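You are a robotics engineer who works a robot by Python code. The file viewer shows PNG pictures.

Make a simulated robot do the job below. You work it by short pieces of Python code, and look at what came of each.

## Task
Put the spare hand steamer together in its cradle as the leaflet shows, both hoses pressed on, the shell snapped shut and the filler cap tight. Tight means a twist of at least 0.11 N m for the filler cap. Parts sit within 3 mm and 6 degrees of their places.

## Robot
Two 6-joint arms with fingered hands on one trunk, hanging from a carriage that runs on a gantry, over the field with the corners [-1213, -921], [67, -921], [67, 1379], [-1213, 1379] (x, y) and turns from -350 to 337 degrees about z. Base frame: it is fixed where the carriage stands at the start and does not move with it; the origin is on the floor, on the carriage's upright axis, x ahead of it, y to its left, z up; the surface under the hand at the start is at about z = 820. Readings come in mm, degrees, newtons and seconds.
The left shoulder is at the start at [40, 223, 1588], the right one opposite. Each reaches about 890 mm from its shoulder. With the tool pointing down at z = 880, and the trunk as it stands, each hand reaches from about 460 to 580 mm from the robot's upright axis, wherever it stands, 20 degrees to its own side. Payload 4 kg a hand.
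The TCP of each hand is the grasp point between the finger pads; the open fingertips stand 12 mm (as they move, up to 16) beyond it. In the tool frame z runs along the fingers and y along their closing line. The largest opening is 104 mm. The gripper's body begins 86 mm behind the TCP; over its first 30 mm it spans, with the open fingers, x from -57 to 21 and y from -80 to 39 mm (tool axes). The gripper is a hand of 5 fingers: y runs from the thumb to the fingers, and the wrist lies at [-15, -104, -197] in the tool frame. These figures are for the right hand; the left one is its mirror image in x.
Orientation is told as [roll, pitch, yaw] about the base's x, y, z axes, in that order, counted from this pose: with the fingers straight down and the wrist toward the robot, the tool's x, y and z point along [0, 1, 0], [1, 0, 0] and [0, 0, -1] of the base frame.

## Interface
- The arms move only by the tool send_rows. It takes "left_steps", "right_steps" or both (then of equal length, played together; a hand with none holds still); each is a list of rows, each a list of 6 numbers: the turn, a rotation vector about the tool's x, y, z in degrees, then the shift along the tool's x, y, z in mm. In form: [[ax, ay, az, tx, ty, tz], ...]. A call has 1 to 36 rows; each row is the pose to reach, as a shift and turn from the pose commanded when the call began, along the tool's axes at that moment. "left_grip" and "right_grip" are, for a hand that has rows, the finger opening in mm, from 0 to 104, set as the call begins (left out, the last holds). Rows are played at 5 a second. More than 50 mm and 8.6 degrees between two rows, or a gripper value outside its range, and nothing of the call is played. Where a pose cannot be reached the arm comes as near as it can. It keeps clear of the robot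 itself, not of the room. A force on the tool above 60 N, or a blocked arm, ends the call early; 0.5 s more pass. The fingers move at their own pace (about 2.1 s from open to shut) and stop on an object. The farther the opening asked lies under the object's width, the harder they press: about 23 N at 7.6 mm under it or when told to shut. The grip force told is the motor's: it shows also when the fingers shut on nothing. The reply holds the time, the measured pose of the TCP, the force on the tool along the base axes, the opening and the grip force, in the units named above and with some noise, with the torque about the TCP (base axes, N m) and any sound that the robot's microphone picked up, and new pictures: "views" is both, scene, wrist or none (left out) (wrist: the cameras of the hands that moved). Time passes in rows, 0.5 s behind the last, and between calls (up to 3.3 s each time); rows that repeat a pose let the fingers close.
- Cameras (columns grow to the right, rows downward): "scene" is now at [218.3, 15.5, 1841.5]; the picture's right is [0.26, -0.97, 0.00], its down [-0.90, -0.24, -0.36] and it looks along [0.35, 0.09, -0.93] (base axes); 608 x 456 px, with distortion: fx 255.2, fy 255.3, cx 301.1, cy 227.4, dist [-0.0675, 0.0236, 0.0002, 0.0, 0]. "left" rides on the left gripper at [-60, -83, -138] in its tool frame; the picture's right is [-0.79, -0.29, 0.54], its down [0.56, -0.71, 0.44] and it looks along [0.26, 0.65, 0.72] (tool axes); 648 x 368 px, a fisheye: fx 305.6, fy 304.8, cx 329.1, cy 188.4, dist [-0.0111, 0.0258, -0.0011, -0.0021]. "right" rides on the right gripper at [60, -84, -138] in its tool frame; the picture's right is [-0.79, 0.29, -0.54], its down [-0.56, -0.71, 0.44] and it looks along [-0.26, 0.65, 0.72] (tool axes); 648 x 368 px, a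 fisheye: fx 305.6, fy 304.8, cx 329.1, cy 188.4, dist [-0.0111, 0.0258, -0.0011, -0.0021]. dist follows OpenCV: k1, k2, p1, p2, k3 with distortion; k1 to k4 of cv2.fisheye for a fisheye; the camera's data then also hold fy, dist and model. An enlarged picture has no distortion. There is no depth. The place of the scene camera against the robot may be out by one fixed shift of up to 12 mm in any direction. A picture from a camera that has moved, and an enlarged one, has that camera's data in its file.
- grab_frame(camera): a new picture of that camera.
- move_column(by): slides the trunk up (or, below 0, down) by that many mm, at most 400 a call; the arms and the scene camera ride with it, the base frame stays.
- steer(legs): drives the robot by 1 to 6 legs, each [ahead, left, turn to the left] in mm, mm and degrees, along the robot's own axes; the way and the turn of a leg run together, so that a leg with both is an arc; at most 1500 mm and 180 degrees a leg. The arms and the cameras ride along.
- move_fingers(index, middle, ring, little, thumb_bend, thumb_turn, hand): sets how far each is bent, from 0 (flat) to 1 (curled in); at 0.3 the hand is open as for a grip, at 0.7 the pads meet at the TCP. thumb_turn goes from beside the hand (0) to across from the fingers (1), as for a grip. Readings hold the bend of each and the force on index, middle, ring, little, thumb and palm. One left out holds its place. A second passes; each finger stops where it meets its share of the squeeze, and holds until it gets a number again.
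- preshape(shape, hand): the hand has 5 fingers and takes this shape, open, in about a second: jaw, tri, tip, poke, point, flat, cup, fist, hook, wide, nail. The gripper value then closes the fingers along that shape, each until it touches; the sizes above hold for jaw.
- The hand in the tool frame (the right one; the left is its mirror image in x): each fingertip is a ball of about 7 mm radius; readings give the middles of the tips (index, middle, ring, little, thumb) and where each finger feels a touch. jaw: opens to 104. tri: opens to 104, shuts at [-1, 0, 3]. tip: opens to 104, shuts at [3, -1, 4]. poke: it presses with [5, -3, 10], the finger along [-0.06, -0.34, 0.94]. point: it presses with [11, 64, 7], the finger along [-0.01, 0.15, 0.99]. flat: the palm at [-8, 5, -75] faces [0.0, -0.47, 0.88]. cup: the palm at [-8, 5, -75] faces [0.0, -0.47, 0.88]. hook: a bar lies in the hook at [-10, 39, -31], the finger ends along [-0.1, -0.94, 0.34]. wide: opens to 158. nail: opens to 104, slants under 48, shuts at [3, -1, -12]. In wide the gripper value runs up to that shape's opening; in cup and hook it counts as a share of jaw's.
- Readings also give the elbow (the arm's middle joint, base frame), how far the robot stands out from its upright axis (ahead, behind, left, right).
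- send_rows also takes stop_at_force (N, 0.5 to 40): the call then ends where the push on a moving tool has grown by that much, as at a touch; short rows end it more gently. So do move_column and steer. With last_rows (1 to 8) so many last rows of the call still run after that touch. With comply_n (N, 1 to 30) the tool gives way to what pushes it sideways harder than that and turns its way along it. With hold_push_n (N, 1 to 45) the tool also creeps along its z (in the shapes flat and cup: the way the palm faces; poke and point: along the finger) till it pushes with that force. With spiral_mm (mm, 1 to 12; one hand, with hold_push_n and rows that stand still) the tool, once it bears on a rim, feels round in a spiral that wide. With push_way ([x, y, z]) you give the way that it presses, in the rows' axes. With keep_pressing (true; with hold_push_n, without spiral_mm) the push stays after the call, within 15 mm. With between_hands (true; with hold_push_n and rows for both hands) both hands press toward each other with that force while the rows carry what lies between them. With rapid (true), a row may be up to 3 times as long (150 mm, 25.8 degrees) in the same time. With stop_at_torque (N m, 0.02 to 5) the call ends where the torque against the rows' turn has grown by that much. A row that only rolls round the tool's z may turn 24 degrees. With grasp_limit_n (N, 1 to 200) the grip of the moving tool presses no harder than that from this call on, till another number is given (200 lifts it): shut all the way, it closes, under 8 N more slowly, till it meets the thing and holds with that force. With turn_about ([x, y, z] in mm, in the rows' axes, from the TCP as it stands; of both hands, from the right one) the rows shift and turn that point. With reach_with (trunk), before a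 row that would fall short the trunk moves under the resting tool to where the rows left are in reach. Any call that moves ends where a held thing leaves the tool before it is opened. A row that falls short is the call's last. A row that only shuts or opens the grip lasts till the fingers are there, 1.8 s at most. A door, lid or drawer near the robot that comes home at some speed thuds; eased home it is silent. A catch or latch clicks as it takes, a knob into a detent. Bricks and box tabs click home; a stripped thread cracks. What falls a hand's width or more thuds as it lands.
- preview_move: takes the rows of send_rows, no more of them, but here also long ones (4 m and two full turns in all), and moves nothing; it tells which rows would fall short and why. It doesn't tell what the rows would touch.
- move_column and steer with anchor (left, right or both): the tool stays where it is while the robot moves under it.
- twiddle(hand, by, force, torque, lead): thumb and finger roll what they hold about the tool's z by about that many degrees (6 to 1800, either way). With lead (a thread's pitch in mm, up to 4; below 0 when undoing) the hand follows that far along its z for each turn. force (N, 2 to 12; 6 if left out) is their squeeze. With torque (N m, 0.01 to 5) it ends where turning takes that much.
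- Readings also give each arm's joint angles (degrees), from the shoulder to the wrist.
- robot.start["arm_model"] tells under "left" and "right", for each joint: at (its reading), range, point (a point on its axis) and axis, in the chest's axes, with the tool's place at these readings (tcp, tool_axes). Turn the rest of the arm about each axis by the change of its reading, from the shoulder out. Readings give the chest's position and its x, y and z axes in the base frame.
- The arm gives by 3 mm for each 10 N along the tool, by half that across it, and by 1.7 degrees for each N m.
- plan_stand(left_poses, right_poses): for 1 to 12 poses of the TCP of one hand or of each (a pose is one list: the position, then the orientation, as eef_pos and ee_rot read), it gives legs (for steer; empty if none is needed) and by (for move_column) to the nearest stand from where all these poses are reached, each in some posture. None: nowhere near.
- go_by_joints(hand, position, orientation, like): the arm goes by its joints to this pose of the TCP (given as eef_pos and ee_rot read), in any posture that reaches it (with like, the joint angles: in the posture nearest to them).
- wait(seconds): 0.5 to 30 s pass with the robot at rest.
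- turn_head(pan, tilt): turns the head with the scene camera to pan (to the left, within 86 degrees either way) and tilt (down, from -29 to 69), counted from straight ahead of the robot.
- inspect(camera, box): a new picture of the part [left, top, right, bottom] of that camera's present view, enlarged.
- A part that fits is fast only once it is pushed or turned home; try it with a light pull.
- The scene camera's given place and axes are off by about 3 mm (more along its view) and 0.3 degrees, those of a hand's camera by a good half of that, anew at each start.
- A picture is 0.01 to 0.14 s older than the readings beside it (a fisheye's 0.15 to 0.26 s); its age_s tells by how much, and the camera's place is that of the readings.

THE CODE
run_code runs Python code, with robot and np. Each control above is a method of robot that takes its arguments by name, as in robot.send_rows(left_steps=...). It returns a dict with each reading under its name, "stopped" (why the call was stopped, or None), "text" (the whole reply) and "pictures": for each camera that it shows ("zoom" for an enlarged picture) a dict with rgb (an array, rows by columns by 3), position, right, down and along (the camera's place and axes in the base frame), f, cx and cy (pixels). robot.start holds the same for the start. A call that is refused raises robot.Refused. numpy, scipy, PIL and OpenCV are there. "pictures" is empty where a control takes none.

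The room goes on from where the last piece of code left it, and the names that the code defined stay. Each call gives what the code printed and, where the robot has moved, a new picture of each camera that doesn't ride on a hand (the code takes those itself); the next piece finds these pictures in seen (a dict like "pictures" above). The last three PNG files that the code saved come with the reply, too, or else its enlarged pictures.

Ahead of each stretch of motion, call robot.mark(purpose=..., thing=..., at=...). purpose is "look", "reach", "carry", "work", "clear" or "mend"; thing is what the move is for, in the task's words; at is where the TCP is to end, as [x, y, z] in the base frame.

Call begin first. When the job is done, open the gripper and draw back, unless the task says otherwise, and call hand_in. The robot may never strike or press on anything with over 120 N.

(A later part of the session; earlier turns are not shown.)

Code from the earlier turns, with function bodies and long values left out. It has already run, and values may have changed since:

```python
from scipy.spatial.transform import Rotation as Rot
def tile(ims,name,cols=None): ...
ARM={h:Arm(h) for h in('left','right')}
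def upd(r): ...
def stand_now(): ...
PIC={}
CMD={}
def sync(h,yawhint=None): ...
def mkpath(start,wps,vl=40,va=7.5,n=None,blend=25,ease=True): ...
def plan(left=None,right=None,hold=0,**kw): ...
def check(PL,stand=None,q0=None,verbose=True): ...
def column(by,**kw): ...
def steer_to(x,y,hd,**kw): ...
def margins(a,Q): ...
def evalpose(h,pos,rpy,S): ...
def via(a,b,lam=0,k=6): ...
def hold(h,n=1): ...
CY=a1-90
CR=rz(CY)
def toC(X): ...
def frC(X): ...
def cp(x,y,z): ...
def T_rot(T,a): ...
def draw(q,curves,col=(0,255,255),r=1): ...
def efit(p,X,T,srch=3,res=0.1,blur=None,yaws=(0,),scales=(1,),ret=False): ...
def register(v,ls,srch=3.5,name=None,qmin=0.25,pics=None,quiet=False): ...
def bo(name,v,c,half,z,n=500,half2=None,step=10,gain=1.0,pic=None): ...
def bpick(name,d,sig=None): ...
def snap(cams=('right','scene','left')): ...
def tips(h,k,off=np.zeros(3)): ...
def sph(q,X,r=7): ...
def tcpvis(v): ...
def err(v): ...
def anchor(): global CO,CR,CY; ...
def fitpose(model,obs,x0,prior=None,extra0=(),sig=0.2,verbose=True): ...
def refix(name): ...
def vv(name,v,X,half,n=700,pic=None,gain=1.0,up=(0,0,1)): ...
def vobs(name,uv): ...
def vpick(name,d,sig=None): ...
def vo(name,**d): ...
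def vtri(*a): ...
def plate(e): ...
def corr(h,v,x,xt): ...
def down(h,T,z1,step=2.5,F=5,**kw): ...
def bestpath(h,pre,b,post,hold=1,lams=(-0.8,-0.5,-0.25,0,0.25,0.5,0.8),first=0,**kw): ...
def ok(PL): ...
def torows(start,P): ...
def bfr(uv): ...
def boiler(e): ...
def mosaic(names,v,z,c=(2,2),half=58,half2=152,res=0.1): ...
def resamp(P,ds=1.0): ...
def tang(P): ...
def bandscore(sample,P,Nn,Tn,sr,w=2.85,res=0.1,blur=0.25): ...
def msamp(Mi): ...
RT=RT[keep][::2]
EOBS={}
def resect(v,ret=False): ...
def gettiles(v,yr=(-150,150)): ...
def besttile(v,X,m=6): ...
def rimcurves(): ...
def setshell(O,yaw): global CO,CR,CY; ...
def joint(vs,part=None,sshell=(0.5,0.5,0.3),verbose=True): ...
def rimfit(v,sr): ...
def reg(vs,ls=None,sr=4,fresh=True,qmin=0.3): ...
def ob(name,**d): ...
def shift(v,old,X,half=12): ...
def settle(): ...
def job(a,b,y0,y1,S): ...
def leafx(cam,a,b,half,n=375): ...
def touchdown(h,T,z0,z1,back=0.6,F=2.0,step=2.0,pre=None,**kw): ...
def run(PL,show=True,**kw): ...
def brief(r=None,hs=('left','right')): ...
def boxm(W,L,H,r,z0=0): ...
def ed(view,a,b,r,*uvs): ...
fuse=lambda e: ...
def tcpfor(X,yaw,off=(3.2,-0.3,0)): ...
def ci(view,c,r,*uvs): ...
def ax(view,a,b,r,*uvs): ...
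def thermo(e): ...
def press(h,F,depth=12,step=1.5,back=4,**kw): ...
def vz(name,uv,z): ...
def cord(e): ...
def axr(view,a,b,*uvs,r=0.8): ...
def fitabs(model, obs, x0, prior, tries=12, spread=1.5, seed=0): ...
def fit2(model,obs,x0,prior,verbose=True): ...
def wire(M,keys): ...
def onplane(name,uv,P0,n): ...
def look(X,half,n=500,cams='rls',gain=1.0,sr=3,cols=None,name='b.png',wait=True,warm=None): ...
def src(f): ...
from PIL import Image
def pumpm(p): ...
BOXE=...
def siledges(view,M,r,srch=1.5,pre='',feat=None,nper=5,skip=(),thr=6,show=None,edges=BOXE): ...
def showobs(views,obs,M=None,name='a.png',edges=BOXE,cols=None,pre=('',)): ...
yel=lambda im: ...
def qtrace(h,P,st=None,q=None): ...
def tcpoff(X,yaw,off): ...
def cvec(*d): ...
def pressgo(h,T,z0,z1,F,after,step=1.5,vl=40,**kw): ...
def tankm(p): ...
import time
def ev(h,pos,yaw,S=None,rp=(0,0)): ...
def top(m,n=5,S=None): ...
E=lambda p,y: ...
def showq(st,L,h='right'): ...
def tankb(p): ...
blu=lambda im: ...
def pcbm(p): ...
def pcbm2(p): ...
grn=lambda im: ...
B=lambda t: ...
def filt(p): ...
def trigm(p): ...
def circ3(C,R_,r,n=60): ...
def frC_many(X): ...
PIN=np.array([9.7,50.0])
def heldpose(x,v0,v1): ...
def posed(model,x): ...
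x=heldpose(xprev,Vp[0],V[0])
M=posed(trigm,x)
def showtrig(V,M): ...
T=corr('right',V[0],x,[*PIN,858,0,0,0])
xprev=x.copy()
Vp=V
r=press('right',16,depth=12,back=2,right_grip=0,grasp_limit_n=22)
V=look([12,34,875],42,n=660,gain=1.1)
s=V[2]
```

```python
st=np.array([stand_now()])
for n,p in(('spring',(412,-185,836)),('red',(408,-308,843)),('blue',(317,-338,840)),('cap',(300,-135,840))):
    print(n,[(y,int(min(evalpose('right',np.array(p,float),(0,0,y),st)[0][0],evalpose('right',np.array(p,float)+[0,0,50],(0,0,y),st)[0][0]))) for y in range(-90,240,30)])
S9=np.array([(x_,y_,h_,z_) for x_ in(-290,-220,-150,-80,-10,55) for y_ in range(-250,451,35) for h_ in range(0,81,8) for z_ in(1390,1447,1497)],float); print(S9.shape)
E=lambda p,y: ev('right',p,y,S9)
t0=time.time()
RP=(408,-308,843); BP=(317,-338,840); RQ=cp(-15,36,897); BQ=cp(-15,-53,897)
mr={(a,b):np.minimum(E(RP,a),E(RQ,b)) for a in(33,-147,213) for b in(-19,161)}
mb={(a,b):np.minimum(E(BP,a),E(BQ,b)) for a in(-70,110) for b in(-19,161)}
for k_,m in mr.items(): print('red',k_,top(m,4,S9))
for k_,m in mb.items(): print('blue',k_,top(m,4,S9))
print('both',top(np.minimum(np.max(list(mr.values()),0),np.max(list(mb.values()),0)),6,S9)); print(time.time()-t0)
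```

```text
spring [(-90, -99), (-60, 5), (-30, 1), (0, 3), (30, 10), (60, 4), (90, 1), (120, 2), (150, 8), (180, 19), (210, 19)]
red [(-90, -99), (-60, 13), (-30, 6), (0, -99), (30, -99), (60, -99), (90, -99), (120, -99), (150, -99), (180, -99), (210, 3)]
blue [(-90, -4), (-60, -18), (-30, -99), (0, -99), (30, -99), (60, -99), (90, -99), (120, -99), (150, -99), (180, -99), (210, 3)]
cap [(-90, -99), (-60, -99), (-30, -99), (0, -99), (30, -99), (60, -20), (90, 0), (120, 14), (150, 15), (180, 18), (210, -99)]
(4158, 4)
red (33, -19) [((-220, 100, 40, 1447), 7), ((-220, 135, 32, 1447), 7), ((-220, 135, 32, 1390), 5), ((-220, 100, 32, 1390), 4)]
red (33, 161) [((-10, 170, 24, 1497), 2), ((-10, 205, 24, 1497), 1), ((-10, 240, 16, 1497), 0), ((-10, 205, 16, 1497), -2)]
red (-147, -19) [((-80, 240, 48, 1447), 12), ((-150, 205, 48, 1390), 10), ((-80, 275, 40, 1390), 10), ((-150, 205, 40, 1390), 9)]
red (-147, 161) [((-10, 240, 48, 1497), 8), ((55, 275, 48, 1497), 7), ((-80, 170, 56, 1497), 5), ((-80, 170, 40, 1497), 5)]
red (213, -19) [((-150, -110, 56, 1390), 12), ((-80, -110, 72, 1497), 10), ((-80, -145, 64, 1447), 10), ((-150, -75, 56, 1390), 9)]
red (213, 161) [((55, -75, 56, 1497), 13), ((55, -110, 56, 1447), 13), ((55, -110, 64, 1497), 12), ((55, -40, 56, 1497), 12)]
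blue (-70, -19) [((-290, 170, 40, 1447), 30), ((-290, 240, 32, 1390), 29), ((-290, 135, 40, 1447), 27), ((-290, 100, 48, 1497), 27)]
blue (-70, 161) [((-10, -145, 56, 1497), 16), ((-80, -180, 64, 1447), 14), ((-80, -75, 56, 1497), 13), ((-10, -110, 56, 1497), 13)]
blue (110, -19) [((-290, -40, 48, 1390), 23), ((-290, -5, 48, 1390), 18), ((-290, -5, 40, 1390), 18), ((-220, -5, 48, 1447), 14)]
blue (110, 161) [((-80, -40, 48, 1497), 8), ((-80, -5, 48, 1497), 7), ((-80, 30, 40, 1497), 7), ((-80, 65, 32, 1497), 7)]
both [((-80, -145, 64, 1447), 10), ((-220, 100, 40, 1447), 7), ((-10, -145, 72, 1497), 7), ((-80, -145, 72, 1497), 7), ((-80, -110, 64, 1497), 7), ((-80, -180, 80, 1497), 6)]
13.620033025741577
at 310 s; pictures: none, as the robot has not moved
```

```python
SP=(412,-185,836); SQ=cp(9.7,50,892)
L=[('red',RP,33),('red',RP,26),('->',RQ,-19),('->',RQ,-26),('blue',BP,-70),('->',BQ,-19),('spring',SP,-20),('spring',SP,20),('->',SQ,20),('->',SQ,60)]
for st_ in((-220,110,38,1447),(-200,110,38,1447),(-200,130,36,1447),(-220,110,38,1410)): showq(st_,L)
S10=np.array([(x_,y_,h_,z_) for x_ in range(-260,-139,20) for y_ in range(40,221,20) for h_ in range(24,53,4) for z_ in(1380,1410,1447)],float)
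E=lambda p,y: ev('right',p,y,S10)
m=np.min([E(RP,28),E(RQ,-24),E(BP,-75),E(BQ,-24)],0); print(top(m,8,S10))
```

```text
(-220, 110, 38, 1447)
  red        33 [19.] [10.] [-15.  56.  46. 119. -34. -71.]
  red        26 [10.] [1.] [-20.  57.  53. 113. -25. -57.]
  ->         -19 [13.] [11.] [ 32.  -6.  42. -43. -60.  77.]
  ->         -26 [15.] [12.] [ 35.  -7.  36. -45. -63.  85.]
  blue       -70 [34.] [22.] [-32.  44.  77.   8. -62. 121.]
  ->         -19 [12.] [12.] [ 16.  -2.  67. -36. -66.  67.]
  spring     -20 [26.] [33.] [-17.  36.  74.  -2. -41.  75.]
  spring     20 [7.] [7.] [-21.  44.  74.  42. -22.  11.]
  ->         20 [21.] [20.] [ 30.  -0.  48. -16. -44.  26.]
  ->         60 [27.] [31.] [ 35.   7.  47.  27. -50. -36.]
(-200, 110, 38, 1447)
  red        33 [14.] [6.] [-23.  58.  53. 124. -29. -71.]
  red        26 [5.] [-3.] [-27.  58.  59. 117. -20. -56.]
  ->         -19 [9.] [7.] [ 28.  -8.  48. -44. -62.  76.]
  ->         -26 [10.] [7.] [ 31.  -8.  43. -46. -66.  84.]
  blue       -70 [30.] [18.] [-36.  44.  81.   7. -62. 124.]
  ->         -19 [10.] [9.] [ 14.  -4.  71. -38. -67.  67.]
  spring     -20 [27.] [34.] [-21.  36.  77.  -4. -42.  78.]
  spring     20 [5.] [4.] [-25.  44.  77.  36. -20.  18.]
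  ->         20 [17.] [16.] [ 26.  -2.  54. -17. -46.  26.]
  ->         60 [29.] [30.] [ 30.   6.  55.  24. -53. -33.]
(-200, 130, 36, 1447)
  red        33 [20.] [11.] [-16.  56.  46. 120. -35. -74.]
  red        26 [11.] [2.] [-21.  57.  54. 116. -26. -60.]
  ->         -19 [8.] [5.] [ 27.  -8.  49. -44. -62.  74.]
  ->         -26 [8.] [6.] [ 29.  -9.  45. -46. -65.  82.]
  blue       -70 [32.] [20.] [-34.  44.  78.   7. -60. 121.]
  ->         -19 [10.] [9.] [ 13.  -4.  72. -37. -66.  65.]
  spring     -20 [25.] [32.] [-19.  36.  75.  -2. -40.  75.]
  spring     20 [6.] [5.] [-22.  44.  76.  43. -21.  10.]
  ->         20 [16.] [15.] [ 26.  -2.  56. -16. -47.  24.]
  ->         60 [29.] [29.] [ 30.   6.  56.  25. -53. -35.]
(-220, 110, 38, 1410)
  red        33 [12.] [-99.] [-27.  64.  59. 126. -27. -65.]
  red        26 [3.] [-34.] [-32.  64.  65. 118. -18. -49.]
  ->         -19 [12.] [10.] [ 30.  -7.  52. -41. -67.  71.]
  ->         -26 [12.] [11.] [ 33.  -7.  47. -43. -70.  79.]
  blue       -70 [26.] [4.] [-40.  52.  87.  14. -65. 128.]
  ->         -19 [12.] [11.] [ 16.  -3.  74. -35. -72.  63.]
  spring     -20 [32.] [37.] [-22.  41.  83.   2. -47.  78.]
  spring     20 [7.] [4.] [-27.  50.  82.  36. -22.  24.]
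  ->         20 [20.] [20.] [ 29.  -0.  58. -14. -52.  23.]
  ->         60 [30.] [31.] [ 32.   7.  58.  25. -57. -31.]
[((-260, 140, 36, 1410), 16), ((-240, 160, 36, 1410), 15), ((-260, 160, 32, 1380), 15), ((-260, 140, 32, 1380), 13), ((-260, 120, 36, 1410), 12), ((-260, 120, 32, 1380), 12), ((-240, 160, 32, 1410), 11), ((-260, 140, 32, 1410), 11)]
at 310 s; pictures: none, as the robot has not moved
```

```python
showq((-240,130,37,1447),L)
up=CMD['right'].copy(); up[2]=955; up[3:5]=0; u1=CMD['right'].copy(); u1[2]+=25
robot.mark(purpose='clear',thing='trigger',at=[float(v) for v in up[:3]])
r=run(hold('right',1),right_grip=52,grasp_limit_n=200)
r=run(plan(right=[u1,up],vl=25))
robot.mark(purpose='reach',thing='red hose',at=[408.0,-308.0,843.0])
r=steer_to(-240,130,37)
V=look([12,34,875],42,n=660,gain=1.1); s=V[2]; l=V[1]
tile([vv(s+'_red',s,(408,-308,835),65,n=660),vv(s+'_blue',s,(317,-338,828),30,n=660),vv(l+'_red',l,(408,-308,835),65,n=660)],'a.png')
```

```text
(-240, 130, 37, 1447)
  red        33 [-99.] [20.] [ -3.  54.  34. 114. -42. -76.]
  red        26 [14.] [11.] [ -3.  54.  34. 112. -36. -69.]
  ->         -19 [17.] [15.] [ 34.  -4.  39. -42. -58.  76.]
  ->         -26 [13.] [16.] [ 37.  -5.  33. -44. -61.  85.]
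  blue       -70 [39.] [28.] [-27.  44.  71.   9. -59. 116.]
  ->         -19 [16.] [15.] [ 18.   0.  65. -34. -64.  66.]
  spring     -20 [23.] [31.] [-12.  36.  68.   1. -38.  69.]
  spring     20 [8.] [8.] [-15.  45.  68.  53. -23.  -2.]
  ->         20 [24.] [24.] [ 33.   2.  44. -13. -42.  24.]
  ->         60 [19.] [32.] [ 39.   9.  39.  30. -48. -41.]
t 311.5 stopped:  | base [54.2, -250.3, 80.5] z 1446.9
  right [470.9, 250.4, 879.4] [-2.1, -0.4, 56.4] F [0.1, -0.1, 0.4] open 52.4 grip 0.0 m-c [-0.6 -0.2  0.7]
  + right_mean force [0.29, 0.33, 0.79]
t 313.1 stopped:  | base [54.2, -250.3, 80.5] z 1446.9
  right [470.0, 250.1, 957.3] [-0.1, 0.2, 56.4] F [0.3, 0.5, 0.3] open 52.3 grip 0.1 m-c [-1.5 -0.5  2.3]
t 316.3 stopped:  | base [-236.8, 131.2, 37.0] z 1446.3
  left [151.7, 529.6, 1009.2] [-27.9, 3.7, -11.0] F [-0.2, -0.1, -0.4] open 71.8 grip 0.0 m-c [0. 0. 0.]
  right [407.5, 209.4, 954.4] [0.2, 0.2, 13.1] F [-0.3, 0.3, -0.2] open 52.3 grip 0.0 m-c [0. 0. 0.]
snap 70
Traceback (most recent call last):
  File "code60", line 52, in reg
    cam=VIEW[v][0]; rimfit(v,s_); dropobs(v,ls)
                    ~~~~~~^^^^^^
  File "code60", line 44, in rimfit
    _rimfit(v,sr)
    ~~~~~~~^^^^^^
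  File "code59", line 63, in rimfit
    cam=VIEW[v][0]; XP=frC(np.c_[RP,np.full(len(RP),RZ)]); TP=np.c_[RT,np.zeros(len(RP))]@CR.T; NP=np.cross(TP,[0,0,1.]); out=[[],[],[]]
                       ~~~^^^^^^^^^^^^^^^^^^^^^^^^^^^^^^^
  File "code23", line 7, in frC
    def frC(X): return np.asarray(X,float)@CR.T+CO
                       ~~~~~~~~~~~~~~~~~~~^~~~~
ValueError: matmul: Input operand 1 has a mismatch in its core dimension 0, with gufunc signature (n?,k),(k,m?)->(n?,m?) (size 3 is different from 2)
at 317 s; pictures: scene, 1608_zoom.png, 1609_zoom.png, 1610_zoom.png
```

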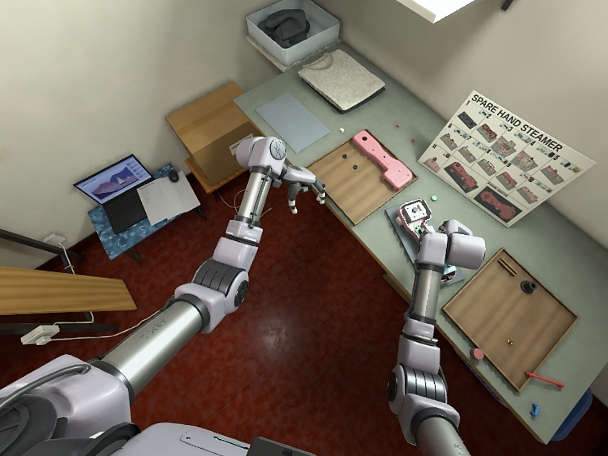

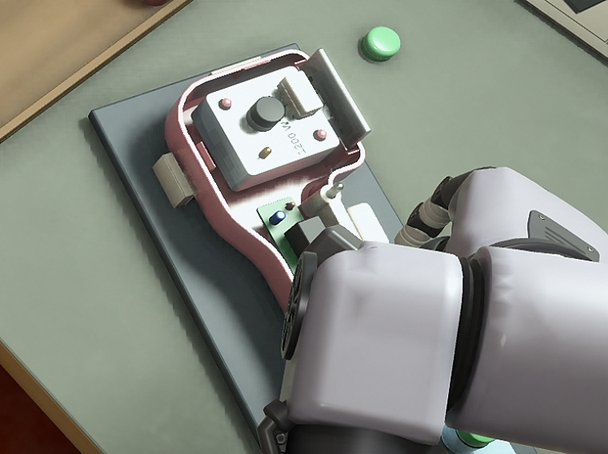

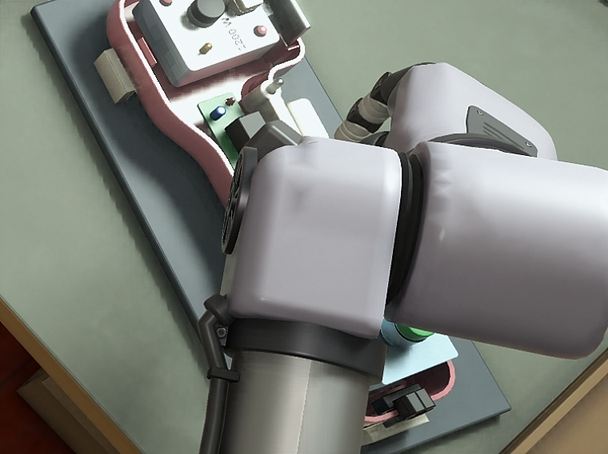

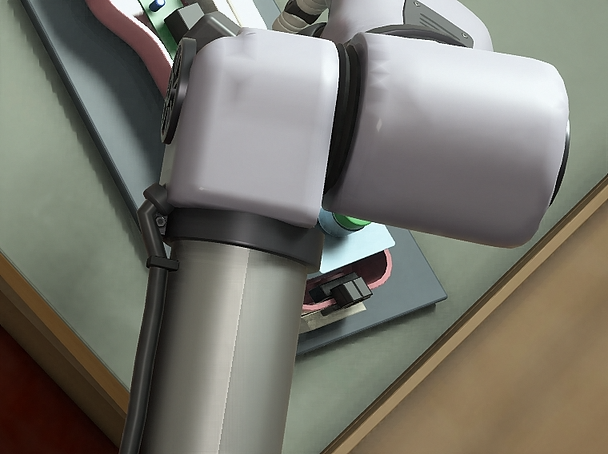

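```python
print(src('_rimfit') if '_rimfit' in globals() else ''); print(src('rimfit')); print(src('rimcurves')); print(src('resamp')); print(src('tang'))
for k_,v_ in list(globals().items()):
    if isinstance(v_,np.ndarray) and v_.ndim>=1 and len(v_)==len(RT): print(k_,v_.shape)
import types
used=set()
def names(c):
    used.update(c.co_names)
    for k in c.co_consts:
        if isinstance(k,types.CodeType): names(k)
for k_,v_ in list(globals().items()):
    if isinstance(v_,types.FunctionType) and v_.__globals__ is globals(): names(v_.__code__)
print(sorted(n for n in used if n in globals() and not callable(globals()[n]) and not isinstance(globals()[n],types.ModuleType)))
```

```text
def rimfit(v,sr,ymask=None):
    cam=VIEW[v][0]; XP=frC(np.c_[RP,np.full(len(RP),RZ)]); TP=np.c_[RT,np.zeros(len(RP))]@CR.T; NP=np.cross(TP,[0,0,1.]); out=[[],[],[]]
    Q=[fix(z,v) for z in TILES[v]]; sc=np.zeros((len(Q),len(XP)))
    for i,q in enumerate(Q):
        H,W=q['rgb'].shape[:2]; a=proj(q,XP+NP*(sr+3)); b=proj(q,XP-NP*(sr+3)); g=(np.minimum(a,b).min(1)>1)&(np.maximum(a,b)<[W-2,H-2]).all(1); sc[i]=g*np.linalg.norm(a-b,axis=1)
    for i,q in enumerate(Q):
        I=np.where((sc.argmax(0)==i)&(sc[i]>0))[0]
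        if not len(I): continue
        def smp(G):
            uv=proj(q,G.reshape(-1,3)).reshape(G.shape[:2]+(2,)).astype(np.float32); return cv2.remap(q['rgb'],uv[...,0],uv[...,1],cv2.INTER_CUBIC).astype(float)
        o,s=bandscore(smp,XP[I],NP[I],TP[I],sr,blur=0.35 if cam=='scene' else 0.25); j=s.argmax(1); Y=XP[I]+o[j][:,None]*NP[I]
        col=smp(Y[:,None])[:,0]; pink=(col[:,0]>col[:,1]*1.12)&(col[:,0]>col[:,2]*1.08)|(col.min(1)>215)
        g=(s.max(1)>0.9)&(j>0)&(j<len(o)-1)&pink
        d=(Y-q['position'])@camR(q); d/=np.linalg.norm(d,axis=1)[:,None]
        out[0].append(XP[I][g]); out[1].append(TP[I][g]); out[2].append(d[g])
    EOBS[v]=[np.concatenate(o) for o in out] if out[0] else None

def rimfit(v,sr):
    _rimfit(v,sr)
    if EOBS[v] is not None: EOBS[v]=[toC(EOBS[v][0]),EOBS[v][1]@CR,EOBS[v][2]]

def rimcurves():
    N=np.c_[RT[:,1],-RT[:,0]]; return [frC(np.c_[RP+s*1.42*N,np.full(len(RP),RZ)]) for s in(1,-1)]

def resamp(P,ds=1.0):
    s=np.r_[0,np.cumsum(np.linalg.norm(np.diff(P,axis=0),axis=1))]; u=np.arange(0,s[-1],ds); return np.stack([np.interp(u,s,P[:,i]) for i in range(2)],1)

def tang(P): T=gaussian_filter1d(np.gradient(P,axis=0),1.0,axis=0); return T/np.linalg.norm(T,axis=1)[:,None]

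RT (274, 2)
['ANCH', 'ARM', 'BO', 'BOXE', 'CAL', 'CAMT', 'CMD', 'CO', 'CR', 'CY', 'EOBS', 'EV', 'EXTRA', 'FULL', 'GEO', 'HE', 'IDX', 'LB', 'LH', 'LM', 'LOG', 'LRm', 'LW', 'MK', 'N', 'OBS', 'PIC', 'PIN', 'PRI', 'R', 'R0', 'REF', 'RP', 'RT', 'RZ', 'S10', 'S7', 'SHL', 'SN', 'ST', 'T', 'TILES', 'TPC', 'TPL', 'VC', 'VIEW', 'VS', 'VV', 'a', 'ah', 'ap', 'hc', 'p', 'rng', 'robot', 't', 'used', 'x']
at 317 s; pictures: none, as the robot has not moved
```

```python
RPn=np.full((len(RT),2),np.nan); amb=0
for v_ in [w for w in EOBS if EOBS[w] is not None and w[1:].isdigit() and 20<int(w[1:])<70]:
    X_,T_,_d=EOBS[v_]
    D_=np.linalg.norm(T_[:,None,:2]-RT[None],axis=2); j=D_.argmin(1); g=(D_.min(1)<1e-9)&((D_<1e-9).sum(1)==1); amb+=((D_<1e-9).sum(1)>1).sum()
    RPn[j[g]]=X_[g,:2]
print(np.isnan(RPn[:,0]).sum(),amb,np.where(np.isnan(RPn[:,0]))[0])
okk=~np.isnan(RPn[:,0]); RP=RPn[okk]; RT=RT[okk]; print(np.linalg.norm(np.diff(RP,axis=0),axis=1).round(1)[[0,50,100,200]],np.sort(np.linalg.norm(np.diff(RP,axis=0),axis=1))[-5:])
RP_BACKUP=(RP.copy(),RT.copy())
V=look([12,34,875],42,n=660,gain=1.1,wait=False); s=V[2]; l=V[1]
tile([vv(s+'_red',s,(408,-308,835),65,n=660),vv(s+'_blue',s,(317,-338,828),30,n=660),vv(l+'_red',l,(408,-308,835),65,n=660)],'a.png')
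```

```text
7 476 [ 97  98  99 240 241 242 243]
[1.8 2.  2.  2. ] [24.   24.   24.99 26.   46.31]
snap 71
r71 [-0.23  0.23  0.05 -0.05  0.03  0.15] rim 192/192 0.03 marks [0.05]
l71 [-0.96  1.92 -0.41 -0.1  -0.07  0.04] rim 218/222 0.09 marks [0.16]
s71 [ 0.63  0.07 -0.43  0.   -0.01 -0.02] rim 138/139 0.08 marks [0.42]
shell [445.45 224.94   0.  ] -18.44
at 317 s; pictures: b.png, a.png
```

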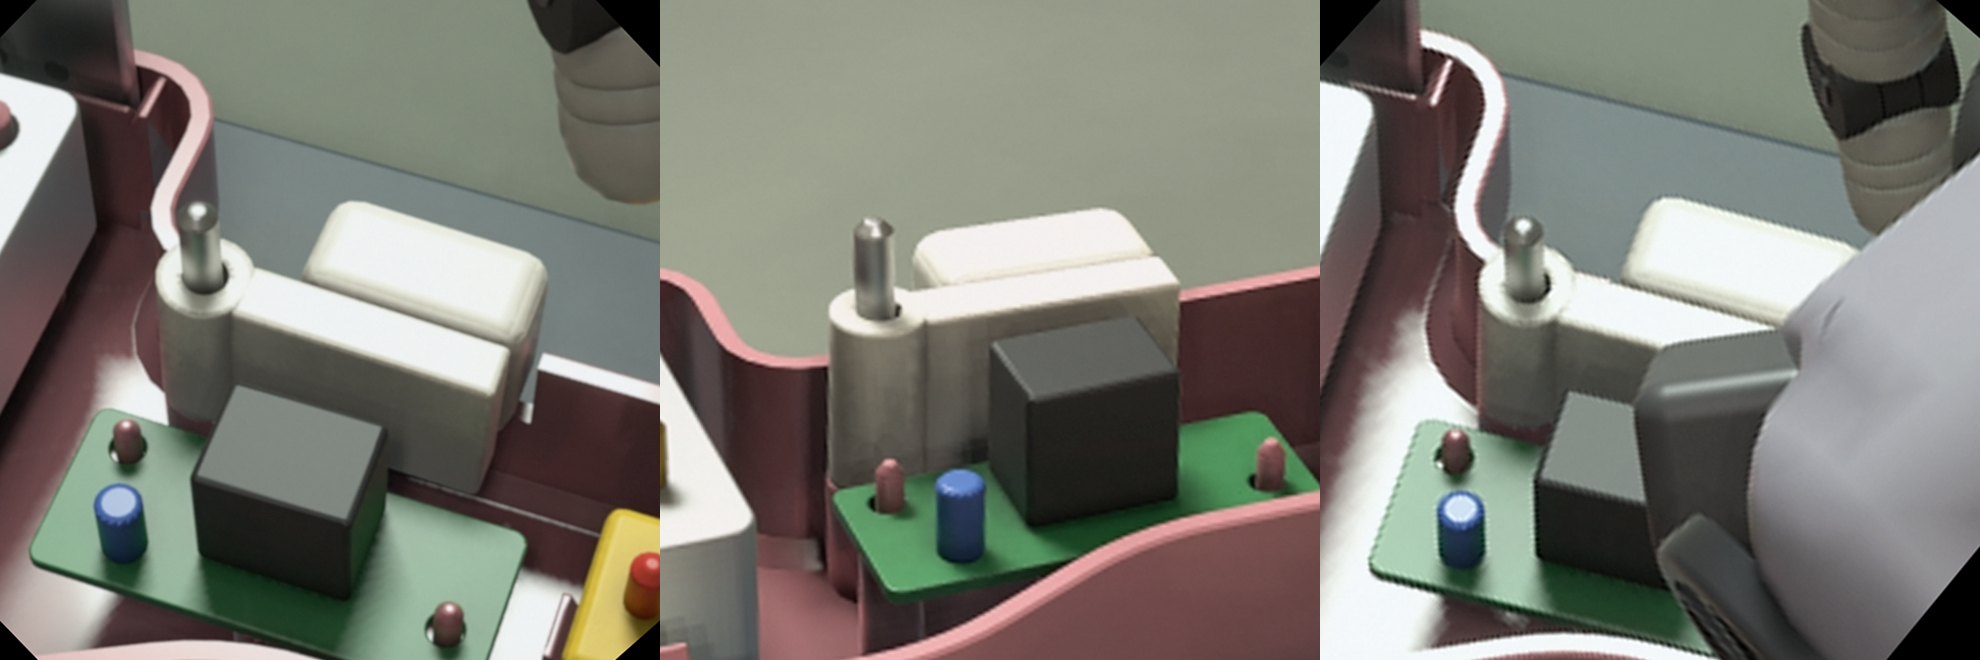

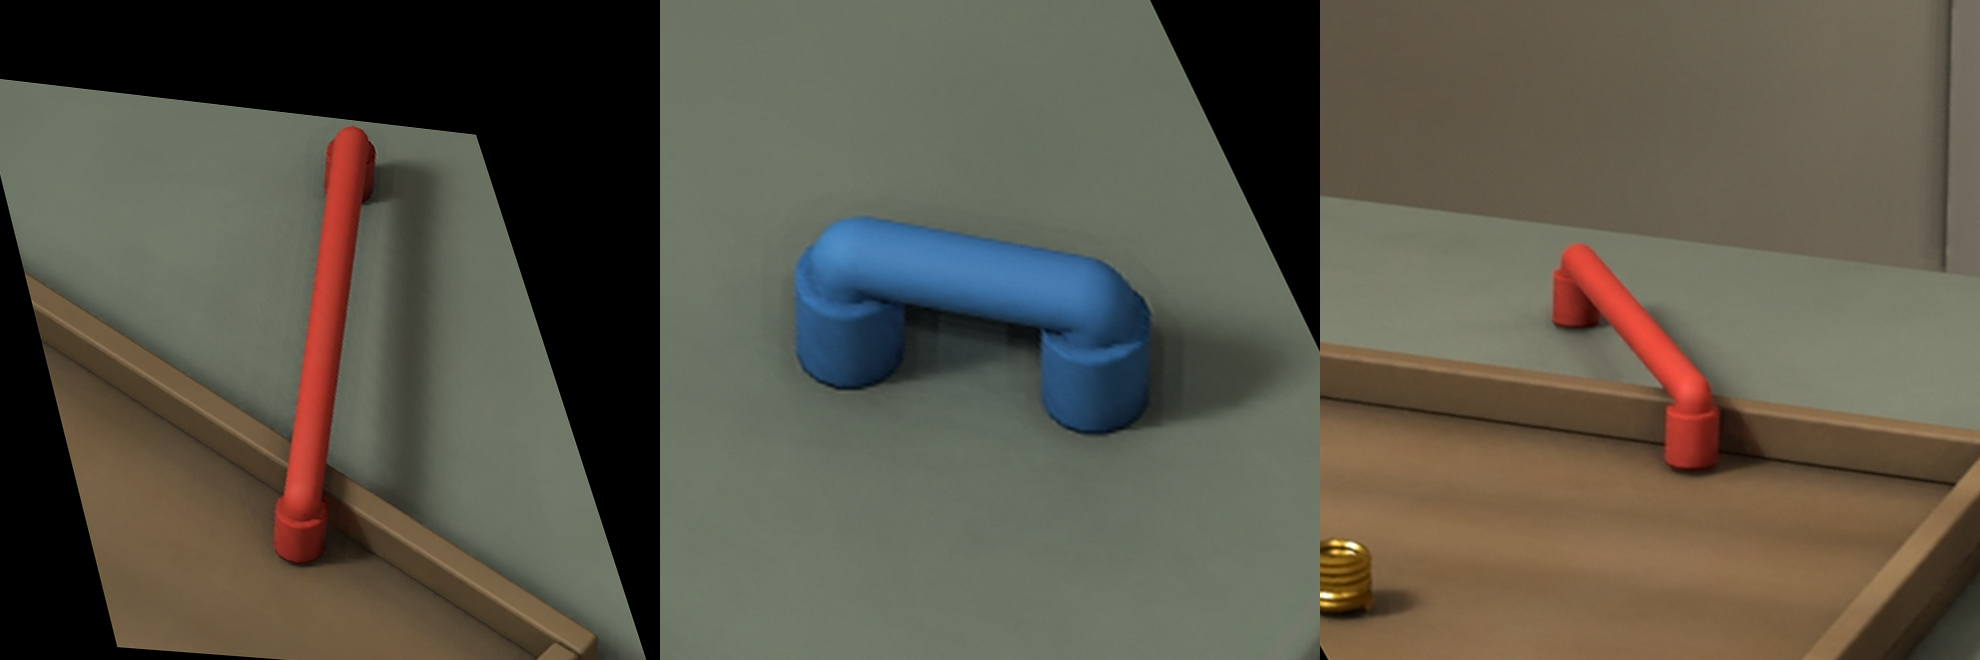

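```python
a_=vz('r71v',(240,308),881.6); b_=vz('r71v',(494,392),881.6); print('trigger yaw',np.degrees(np.arctan2(-(a_-b_)[0],(a_-b_)[1])))
ims=[]
for v in('r71','l71'):
    for n,X in(('bo',(-14.7,86.2,885)),('pu',(-15,-40,885))):
        ims.append(vv(v+n,v,frC(X),18 if n=='bo' else 38,n=660))
ims.insert(2,vv('s71bo','s71',frC((-14.7,86.2,885)),18,n=660))
ims.append(vv('s63pu','s63',frC((-15,-40,885)),38,n=660,pic=besttile('s63',frC((-15,-40,885)),30)))
tile(ims,'a.png',3)
def hosem(p):
    a,h,r,R,hs=p; return dict(c=(0,0,h),A0=(0,a,0),B0=(0,-a,0),A1=(0,a,hs),B1=(0,-a,hs),At=(0,a-1,h),Bt=(0,-a+1,h),r=r,R=R,Rb=R-0.3)
o=ax('s71_red','At','Bt','r',(334,150),(286,480),(364,190),(323,480))+ax('s71_red','A0','A1','R',(275,530),(326,530))+ci('s71_red','A0','Rb',(300,562))+ax('s71_red','B0','B1','R',(326,170),(375,170))
o+=ax('l71_red','At','Bt','r',(275,255),(380,374),(265,297),(340,385))+ax('l71_red','A0','A1','R',(346,440),(398,440))+ci('l71_red','A0','Rb',(372,470))+ax('l71_red','B0','B1','R',(233,300))+ci('l71_red','B0','Rb',(256,327))
o+=ax('s2_redv','At','Bt','r',(271,150),(271,480),(306,150),(307,480))+ci('s2_redv','A0','Rb',(286,557))
x0=np.r_[toC([408,-306,823.5]),3.4,0,123-90-CY,50.1,14.5,3.6,5,10]
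x,M=fit2(hosem,o,x0,[9,9,3,3,3,9,.2,2,.5,.5,.1]); print(frC(x[:3]),x[5]+90+CY,frC(M['A0']),frC(M['B0']))
```

```text
trigger yaw -2.6033396425865045
pose [ 135.8  -512.96  828.69   12.28  -70.39   41.1    49.25    5.85    3.61    1.79   10.  ] 
  sd [0.23 0.27 0.17 0.84 0.98 0.9  0.19 0.2  0.07 0.22 0.1 ] 
  res [0.88 1.65 0.98 1.79 2.06 0.42 3.69 0.45 1.39 0.81 0.47 0.68 0.49 1.85 2.02 1.69 0.63 1.27 0.02 0.29 0.05 0.35 3.79]
[ 412.04 -304.64  828.69] 112.66709217757128 [ 384.38 -264.04  832.2 ] [ 439.69 -345.25  825.17]
at 317 s; pictures: a.png
```

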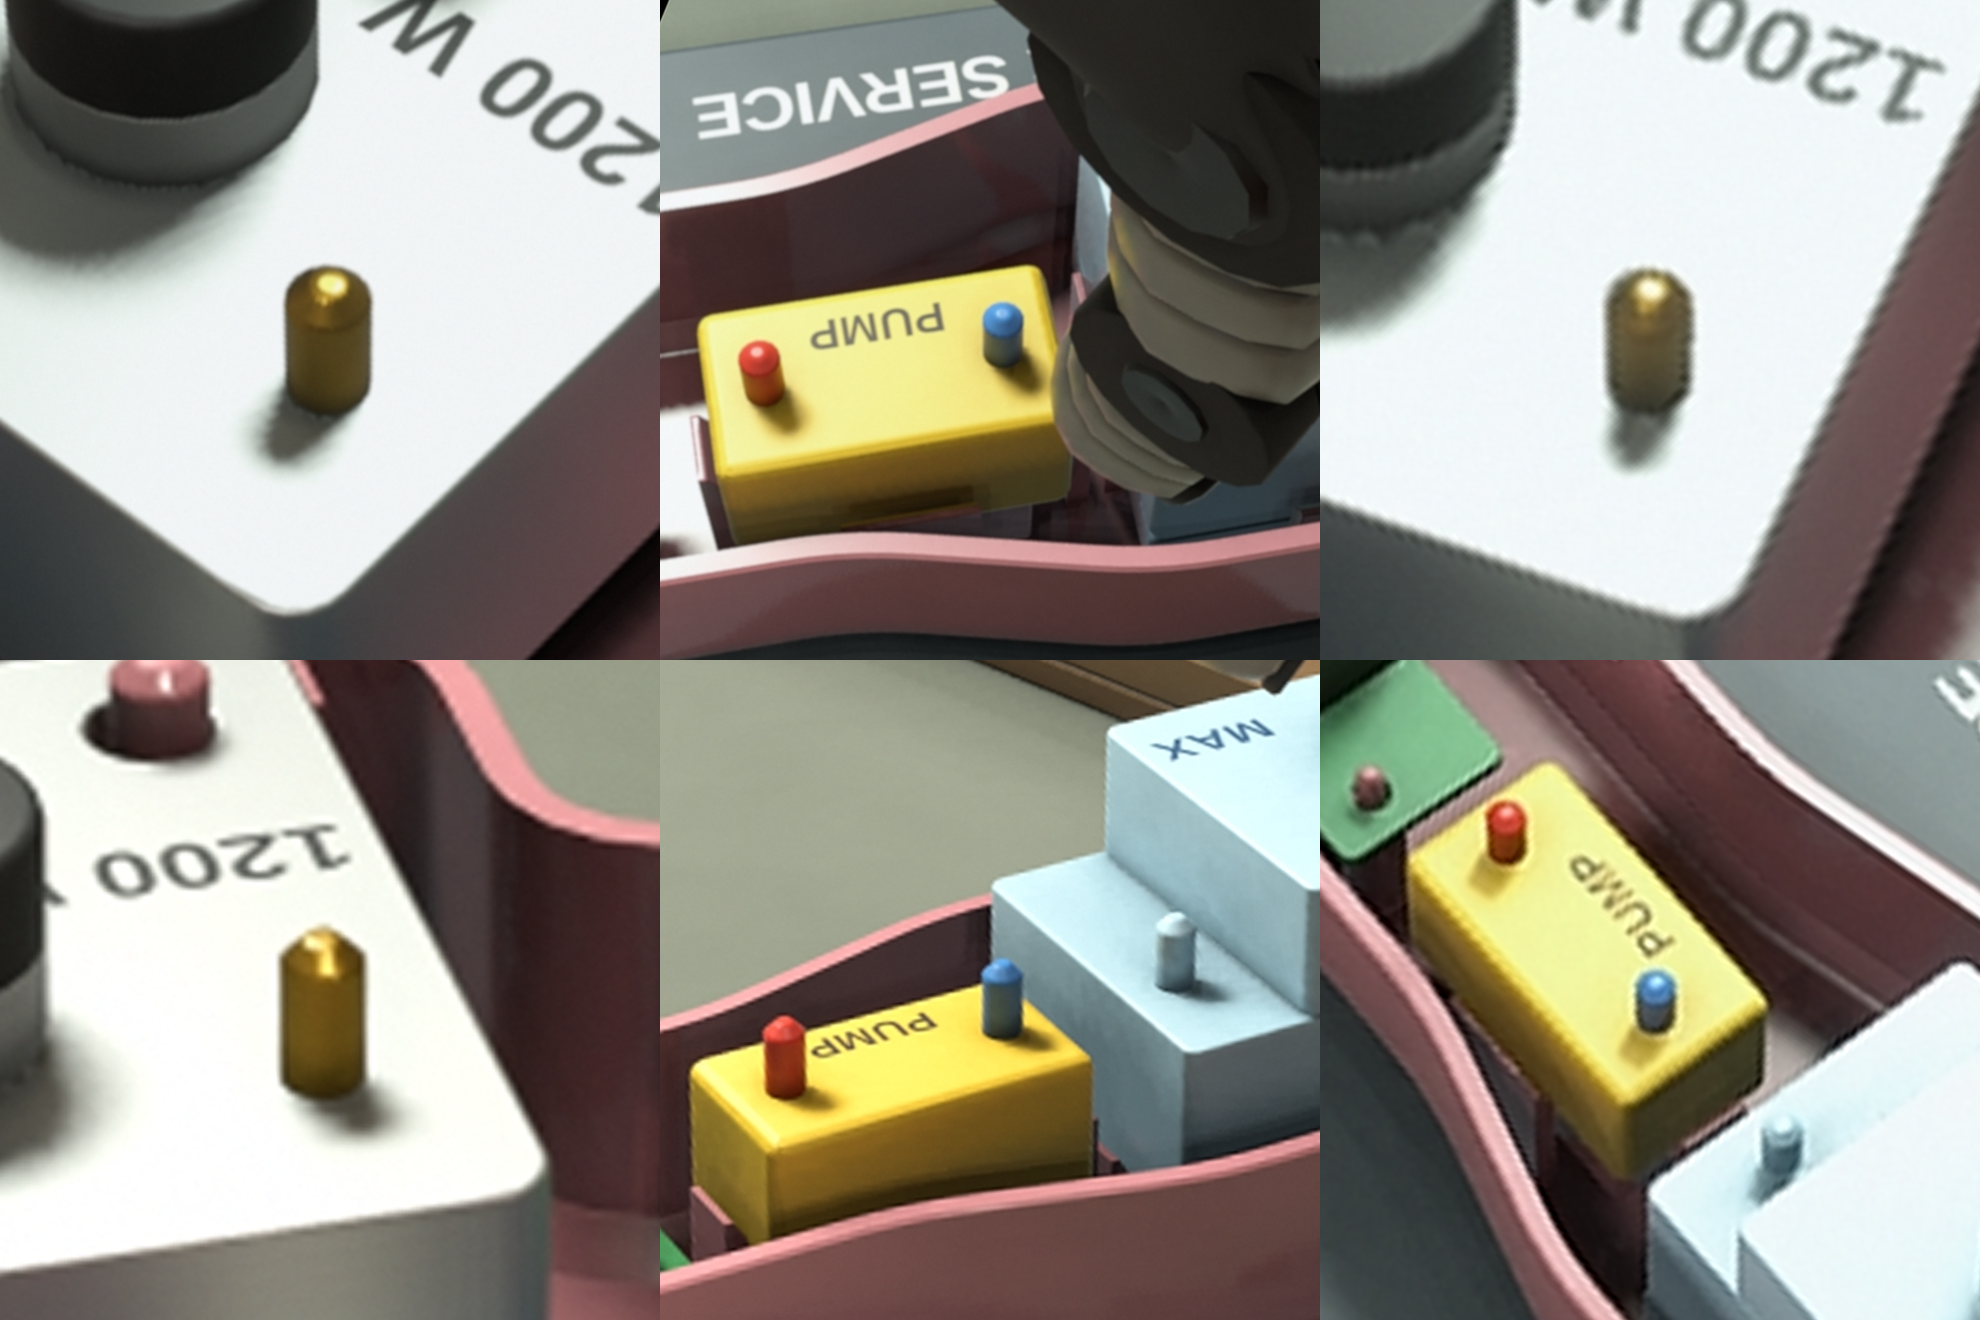

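```python
NIP={}
NIP['boil']=vtri(('r71bo',(328,283)),('l71bo',(322,272)),('s71bo',(330,287)))
NIP['red']=vtri(('r71pu',(99,352)),('l71pu',(124,359)),('s63pu',(186,152)))
NIP['blue']=vtri(('r71pu',(342,314)),('l71pu',(341,302)),('s63pu',(335,321)))
NIP['tank']=vtri(('l71pu',(515,255)),('s63pu',(462,466)))
print(NIP)
def hosem(p):
    a,h,r,R,hs=p; return dict(c=(0,0,h),Ab=(0,a,0),Bb=(0,-a,0),Am=(0,a,hs),Bm=(0,-a,hs),At=(0,a-1,h),Bt=(0,-a+1,h),r=r,R=R,Rb=R-0.3)
os_=ax('s71_red','At','Bt','r',(334,150),(286,480),(364,190),(323,480))+ax('s71_red','Ab','Am','R',(275,530),(326,530))+ci('s71_red','Ab','Rb',(300,562))+ax('s71_red','Bb','Bm','R',(326,170),(375,170))
ol_=ax('l71_red','At','Bt','r',(275,255),(380,374),(265,297),(340,385))+ax('l71_red','Ab','Am','R',(346,440),(398,440))+ci('l71_red','Ab','Rb',(372,470))+ax('l71_red','Bb','Bm','R',(233,300))+ci('l71_red','Bb','Rb',(256,327))
x0=np.r_[toC([408,-306,823.5]),3.4,0,123-90-CY,50.1,14.5,3.6,5,10]
for oo in(os_,ol_):
    x,M=fit2(hosem,oo,x0,[9,9,.3,.3,1,9,.1,1,.3,.3,.1]); print(frC(x[:3]),x[5]+90+CY,frC(M['Ab']),frC(M['Bb']))
```

```text
{'boil': (array([-14.33,  86.48, 888.53]), array([0.11, 0.04, 0.15])), 'red': (array([-15.11, -13.4 , 888.67]), array([0.2 , 0.21, 0.38])), 'blue': (array([-15.2 , -41.24, 888.57]), array([0.17, 0.2 , 0.35])), 'tank': (array([-15.21, -64.47, 888.52]), array([0.13, 0.13]))}
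pose [ 135.09 -518.    823.5     3.45   -1.03   52.14   50.09   14.03    3.55    4.95   10.  ] 
  sd [0.46 0.33 0.3  0.3  0.8  0.14 0.1  0.96 0.13 0.13 0.1 ] 
  res [0.19 0.12 0.22 0.03 0.04 0.14 0.06 0.24 0.14]
[ 409.77 -309.2   823.5 ] 123.70085024095948 [ 381.98 -267.63  826.51] [ 437.56 -350.76  820.49]
pose [ 134.28 -513.41  823.48    3.69    0.17   52.63   50.09   13.59    3.55    4.85   10.  ] 
  sd [0.58 0.71 0.3  0.14 0.98 0.15 0.1  0.32 0.09 0.12 0.1 ] 
  res [0.1  0.06 0.09 0.07 0.07 0.01 0.01 0.12 0.01]
[ 410.46 -304.59  823.48] 124.19215976381528 [ 382.37 -263.24  826.7 ] [ 438.54 -345.94  820.26]
at 317 s; pictures: none, as the robot has not moved
```

```python
hov=tcpoff([413.4,-312,872],34,(-1,-0.5,0)); G=hov.copy(); G[2]=840
PL=bestpath('right',[],hov+[0,0,25,0,0,0],[hov,G],hold=0); print(np.c_[qtrace('right',PL['right']).round(0),PL['right'][:,[0,1,2,5]].round(0)])
print(robot.preview_move(right_steps=torows(CMD['right'],PL['right']))['text'][:600])
```

```text
lam 0 right rows 17 margins [ 37.  21. -18.  48.   5.  74.] err 29.5 maxdq 30 qend [ 26.  51.   2. 106. -54. -98.] elbow [ 184. -167. 1266.] wrist [ 339. -341. 1044.]
[[  14.    4.   85.  -11.  -65.   25.    0.  408.  197.  953.   14.]
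 [  11.    7.   88.   -7.  -64.   24.    0.  408.  170.  950.   15.]
 [   7.   13.   91.   -1.  -63.   23.    0.  408.  133.  946.   16.]
 [   3.   19.   93.    5.  -61.   23.    0.  409.   95.  942.   18.]
 [  -2.   25.   95.   11.  -58.   24.    0.  409.   57.  938.   19.]
 [  -6.   32.   95.   17.  -54.   24.    0.  410.   19.  933.   21.]
 [ -11.   38.   95.   23.  -48.   24.    0.  410.  -19.  929.   22.]
 [ -16.   44.   94.   29.  -42.   23.    0.  410.  -57.  925.   24.]
 [ -21.   50.   91.   36.  -35.   21.    0.  411.  -95.  921.   25.]
 [ -25.   55.   88.   45.  -28.   16.    0.  411. -132.  917.   27.]
 [ -28.   59.   84.   57.  -23.    7.    0.  412. -170.  913.   28.]
 [ -29.   62.   80.   76.  -20.  -10.    0.  412. -208.  908.   30.]
 [ -28.   65.   71.  100.  -22.  -35.    0.  413. -246.  904.   31.]
 [ -22.   64.   59.  116.  -29.  -56.    0.  413. -284.  900.   33.]
 [  -8.   59.   40.  116.  -41.  -72.    0.  413. -310.  879.   34.]
 [  16.   53.   10.  109.  -52.  -90.    5.  413. -311.  853.   34.]
 [  26.   51.    2.  106.  -54.  -98.   29.  413. -311.  840.   34.]]
right hand would fall short: row 16, 17 (row 16: the arm is stretched; short by 6.0 mm and 0.0 degrees; the last pose is in reach with the trunk moved by -150.0 mm; with reach_with the robot looks for a place from which the rows are in reach)
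right fingertips at the last pose, as now bent (base frame): [[435.0, -287.0, 837.0], [416.0, -322.0, 889.0], [422.0, -337.0, 896.0], [429.0, -352.0, 903.0], [385.0, -331.0, 838.0]]
at 317 s; pictures: scene
```

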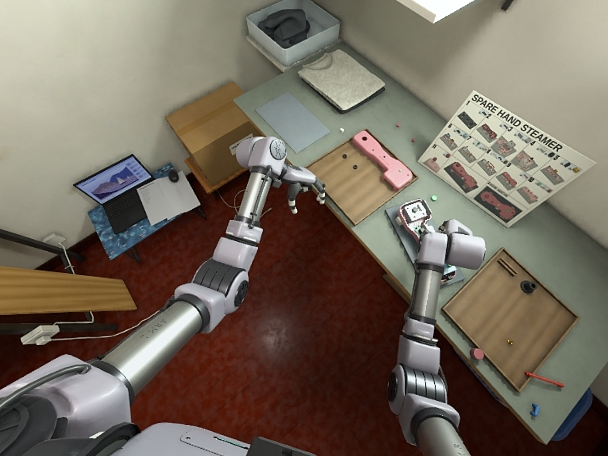

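```python
Y=CY+90
Hq=tcpoff(frC([-14.7,36.5-6,879.3+14+3.6+13]),Y-90,(-1,-0.5,0))
for dz in(30,40,50,60):
    st2=stand_now()-[0,0,0,dz]; q0=qtrace('right',plan(right=[hov+[0,0,dz,0,0,0]])['right'])[-1,:6]
    Q=qtrace('right',np.linspace(hov,G,4),st2,q0); print(dz,Q[0].round(0),Q[-1].round(0))
    for lam in(-0.5,0,0.5):
        P_=mkpath(G,[G+[0,0,45,0,0,0]]+via(G+[0,0,45,0,0,0],Hq+[0,0,40,0,0,0],lam)+[Hq]); Q2=qtrace('right',P_,st2,Q[-1,:6]); print('   ',lam,len(P_),np.abs(np.diff(Q2,axis=0)).max(0).round(0),Q2[:,4].max().round(0),margins(ARM['right'],Q2[:,:6]).min(0).round(0),Q2[-1].round(0))
```

```text
30 [-17.  64.  50. 121. -37. -67.   0.] [ -3.  57.  34. 114. -43. -76.   0.]
    -0.5 19 [11.  7. 14. 25. 10. 25.  0.] -18.0 [ 34.  15.  22.  41.   3. 101.] [ 31.  -5.  52. -38. -66.  68.   0.]
    0 19 [11.  7. 15. 33. 12. 36.  0.] -15.0 [ 32.  15.  22.  41.   0. 101.] [ 31.  -5.  52. -38. -66.  68.   0.]
    0.5 19 [12.  7. 17. 50. 16. 52.  0.] -14.0 [ 30.  15.  22.  41.  -1. 101.] [ 31.  -5.  52. -38. -66.  68.   0.]
40 [-21.  66.  53. 124. -35. -66.   0.] [ -9.  59.  41. 116. -41. -72.   0.]
    -0.5 19 [10.  7. 13. 29. 11. 28.  0.] -15.0 [ 30.  15.  26.  38.   0. 104.] [ 31.  -5.  55. -38. -68.  66.   0.]
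    0 19 [10.  8. 14. 38. 13. 41.  0.] -13.0 [ 28.  15.  26.  38.  -2. 103.] [ 31.  -5.  55. -38. -68.  66.   0.]
    0.5 19 [12.  7. 16. 58. 17. 60.  0.] -12.0 [ 26.  15.  26.  38.  -3. 104.] [ 31.  -5.  55. -38. -68.  66.   0.]
50 [-24.  68.  55. 128. -33. -65.   0.] [-13.  61.  45. 118. -39. -69.   0.]
    -0.5 19 [10.  8. 12. 36. 11. 33.  0.] -12.0 [ 26.  15.  30.  34.  -3. 105.] [ 31.  -5.  57. -37. -69.  65.   0.]
    0 19 [10.  8. 13. 46. 13. 49.  0.] -9.0 [ 23.  15.  30.  34.  -6. 105.] [ 31.  -5.  57. -37. -69.  65.   0.]
    0.5 19 [12.  8. 15. 73. 17. 74.  0.] -9.0 [ 22.  15.  30.  34.  -6. 105.] [ 31.  -5.  57. -37. -69.  65.   0.]
60 [-28.  71.  57. 132. -32. -66.   0.] [-17.  63.  49. 121. -37. -67.   0.]
    -0.5 19 [10.  8. 11. 56. 11. 51.  0.] -9.0 [ 21.  15.  33.  26.  -6. 106.] [ 31.  -5.  59. -37. -71.  64.   0.]
    0 19 [10.  8. 13. 62. 14. 66.  0.] -3.0 [ 17.  15.  33.  26. -12. 106.] [ 31.  -5.  59. -37. -71.  64.   0.]
    0.5 19 [22. 19. 13. 28. 28. 42. 46.] 41.0 [  0.   0.  33.   0. -56. 106.] [-66. 147.  89. 164.  41. -17. 332.]
at 317 s; pictures: none, as the robot has not moved
```

```python
PL=plan(right=via(CMD['right'],hov+[0,0,35,0,0,0],0.3),vl=34); check(PL); ok(PL)
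r=run(PL,right_grip=80)
r=upd(robot.preshape(shape='tri',hand='right'))
r=column(-35); settle(); sync('right'); sync('left'); brief()
k=snap(); v='r%d'%k
tile([vv(v+'_red',v,(411,-308,832),62,n=950),vv(v+'_blue',v,(317,-338,828),30,n=950)],'a.png')
tile([Image.fromarray(PIC[v+'_full']['rgb']).resize((1296,736))],'b.png')
```

```text
right rows 18 margins [ 35.  21.  31.  41.   4. 106.] err 0.0 maxdq 21 qend [-19.  65.  51. 123. -36. -66.] elbow [  98. -286. 1299.] wrist [ 335. -382. 1104.]
t 320.8 stopped:  | base [-237.0, 131.6, 37.0] z 1446.3
  right [413.4, -311.5, 908.0] [0.0, -0.4, 34.1] F [-0.2, 0.3, -1.0] open 78.8 grip 0.0 m-c [ 0.1 -0.6  1. ]
t 322.8 stopped:  | base [-236.9, 131.6, 37.0] z 1411.3
  left [152.2, 530.8, 972.9] [-27.9, 3.7, -11.1] F [-0.8, 0.1, 0.1] open 71.8 grip 0.1 m-c [0. 0. 0.]
  right [412.3, -311.1, 873.3] [-0.1, -0.3, 34.1] F [-0.1, -0.1, 0.5] open 103.3 grip 0.2 m-c [0. 0. 0.]
t 323.3 stopped:  | base [-237.0, 131.6, 37.0] z 1411.3
  left [151.9, 530.8, 972.6] [-27.9, 3.7, -11.1] F [0.1, -0.2, -0.1] open 71.8 grip 0.2 m-c [0. 0. 0.]
  right [412.1, -311.1, 873.0] [0.0, -0.3, 34.1] F [0.3, -0.7, -0.2] open 103.3 grip 0.2 m-c [0. 0. 0.]
  + left_mean force [-0.34, -0.01, 0.08]
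  + right_mean force [0.24, 0.33, -0.11]
snap 72
at 323 s; pictures: scene, a.png, b.png
```

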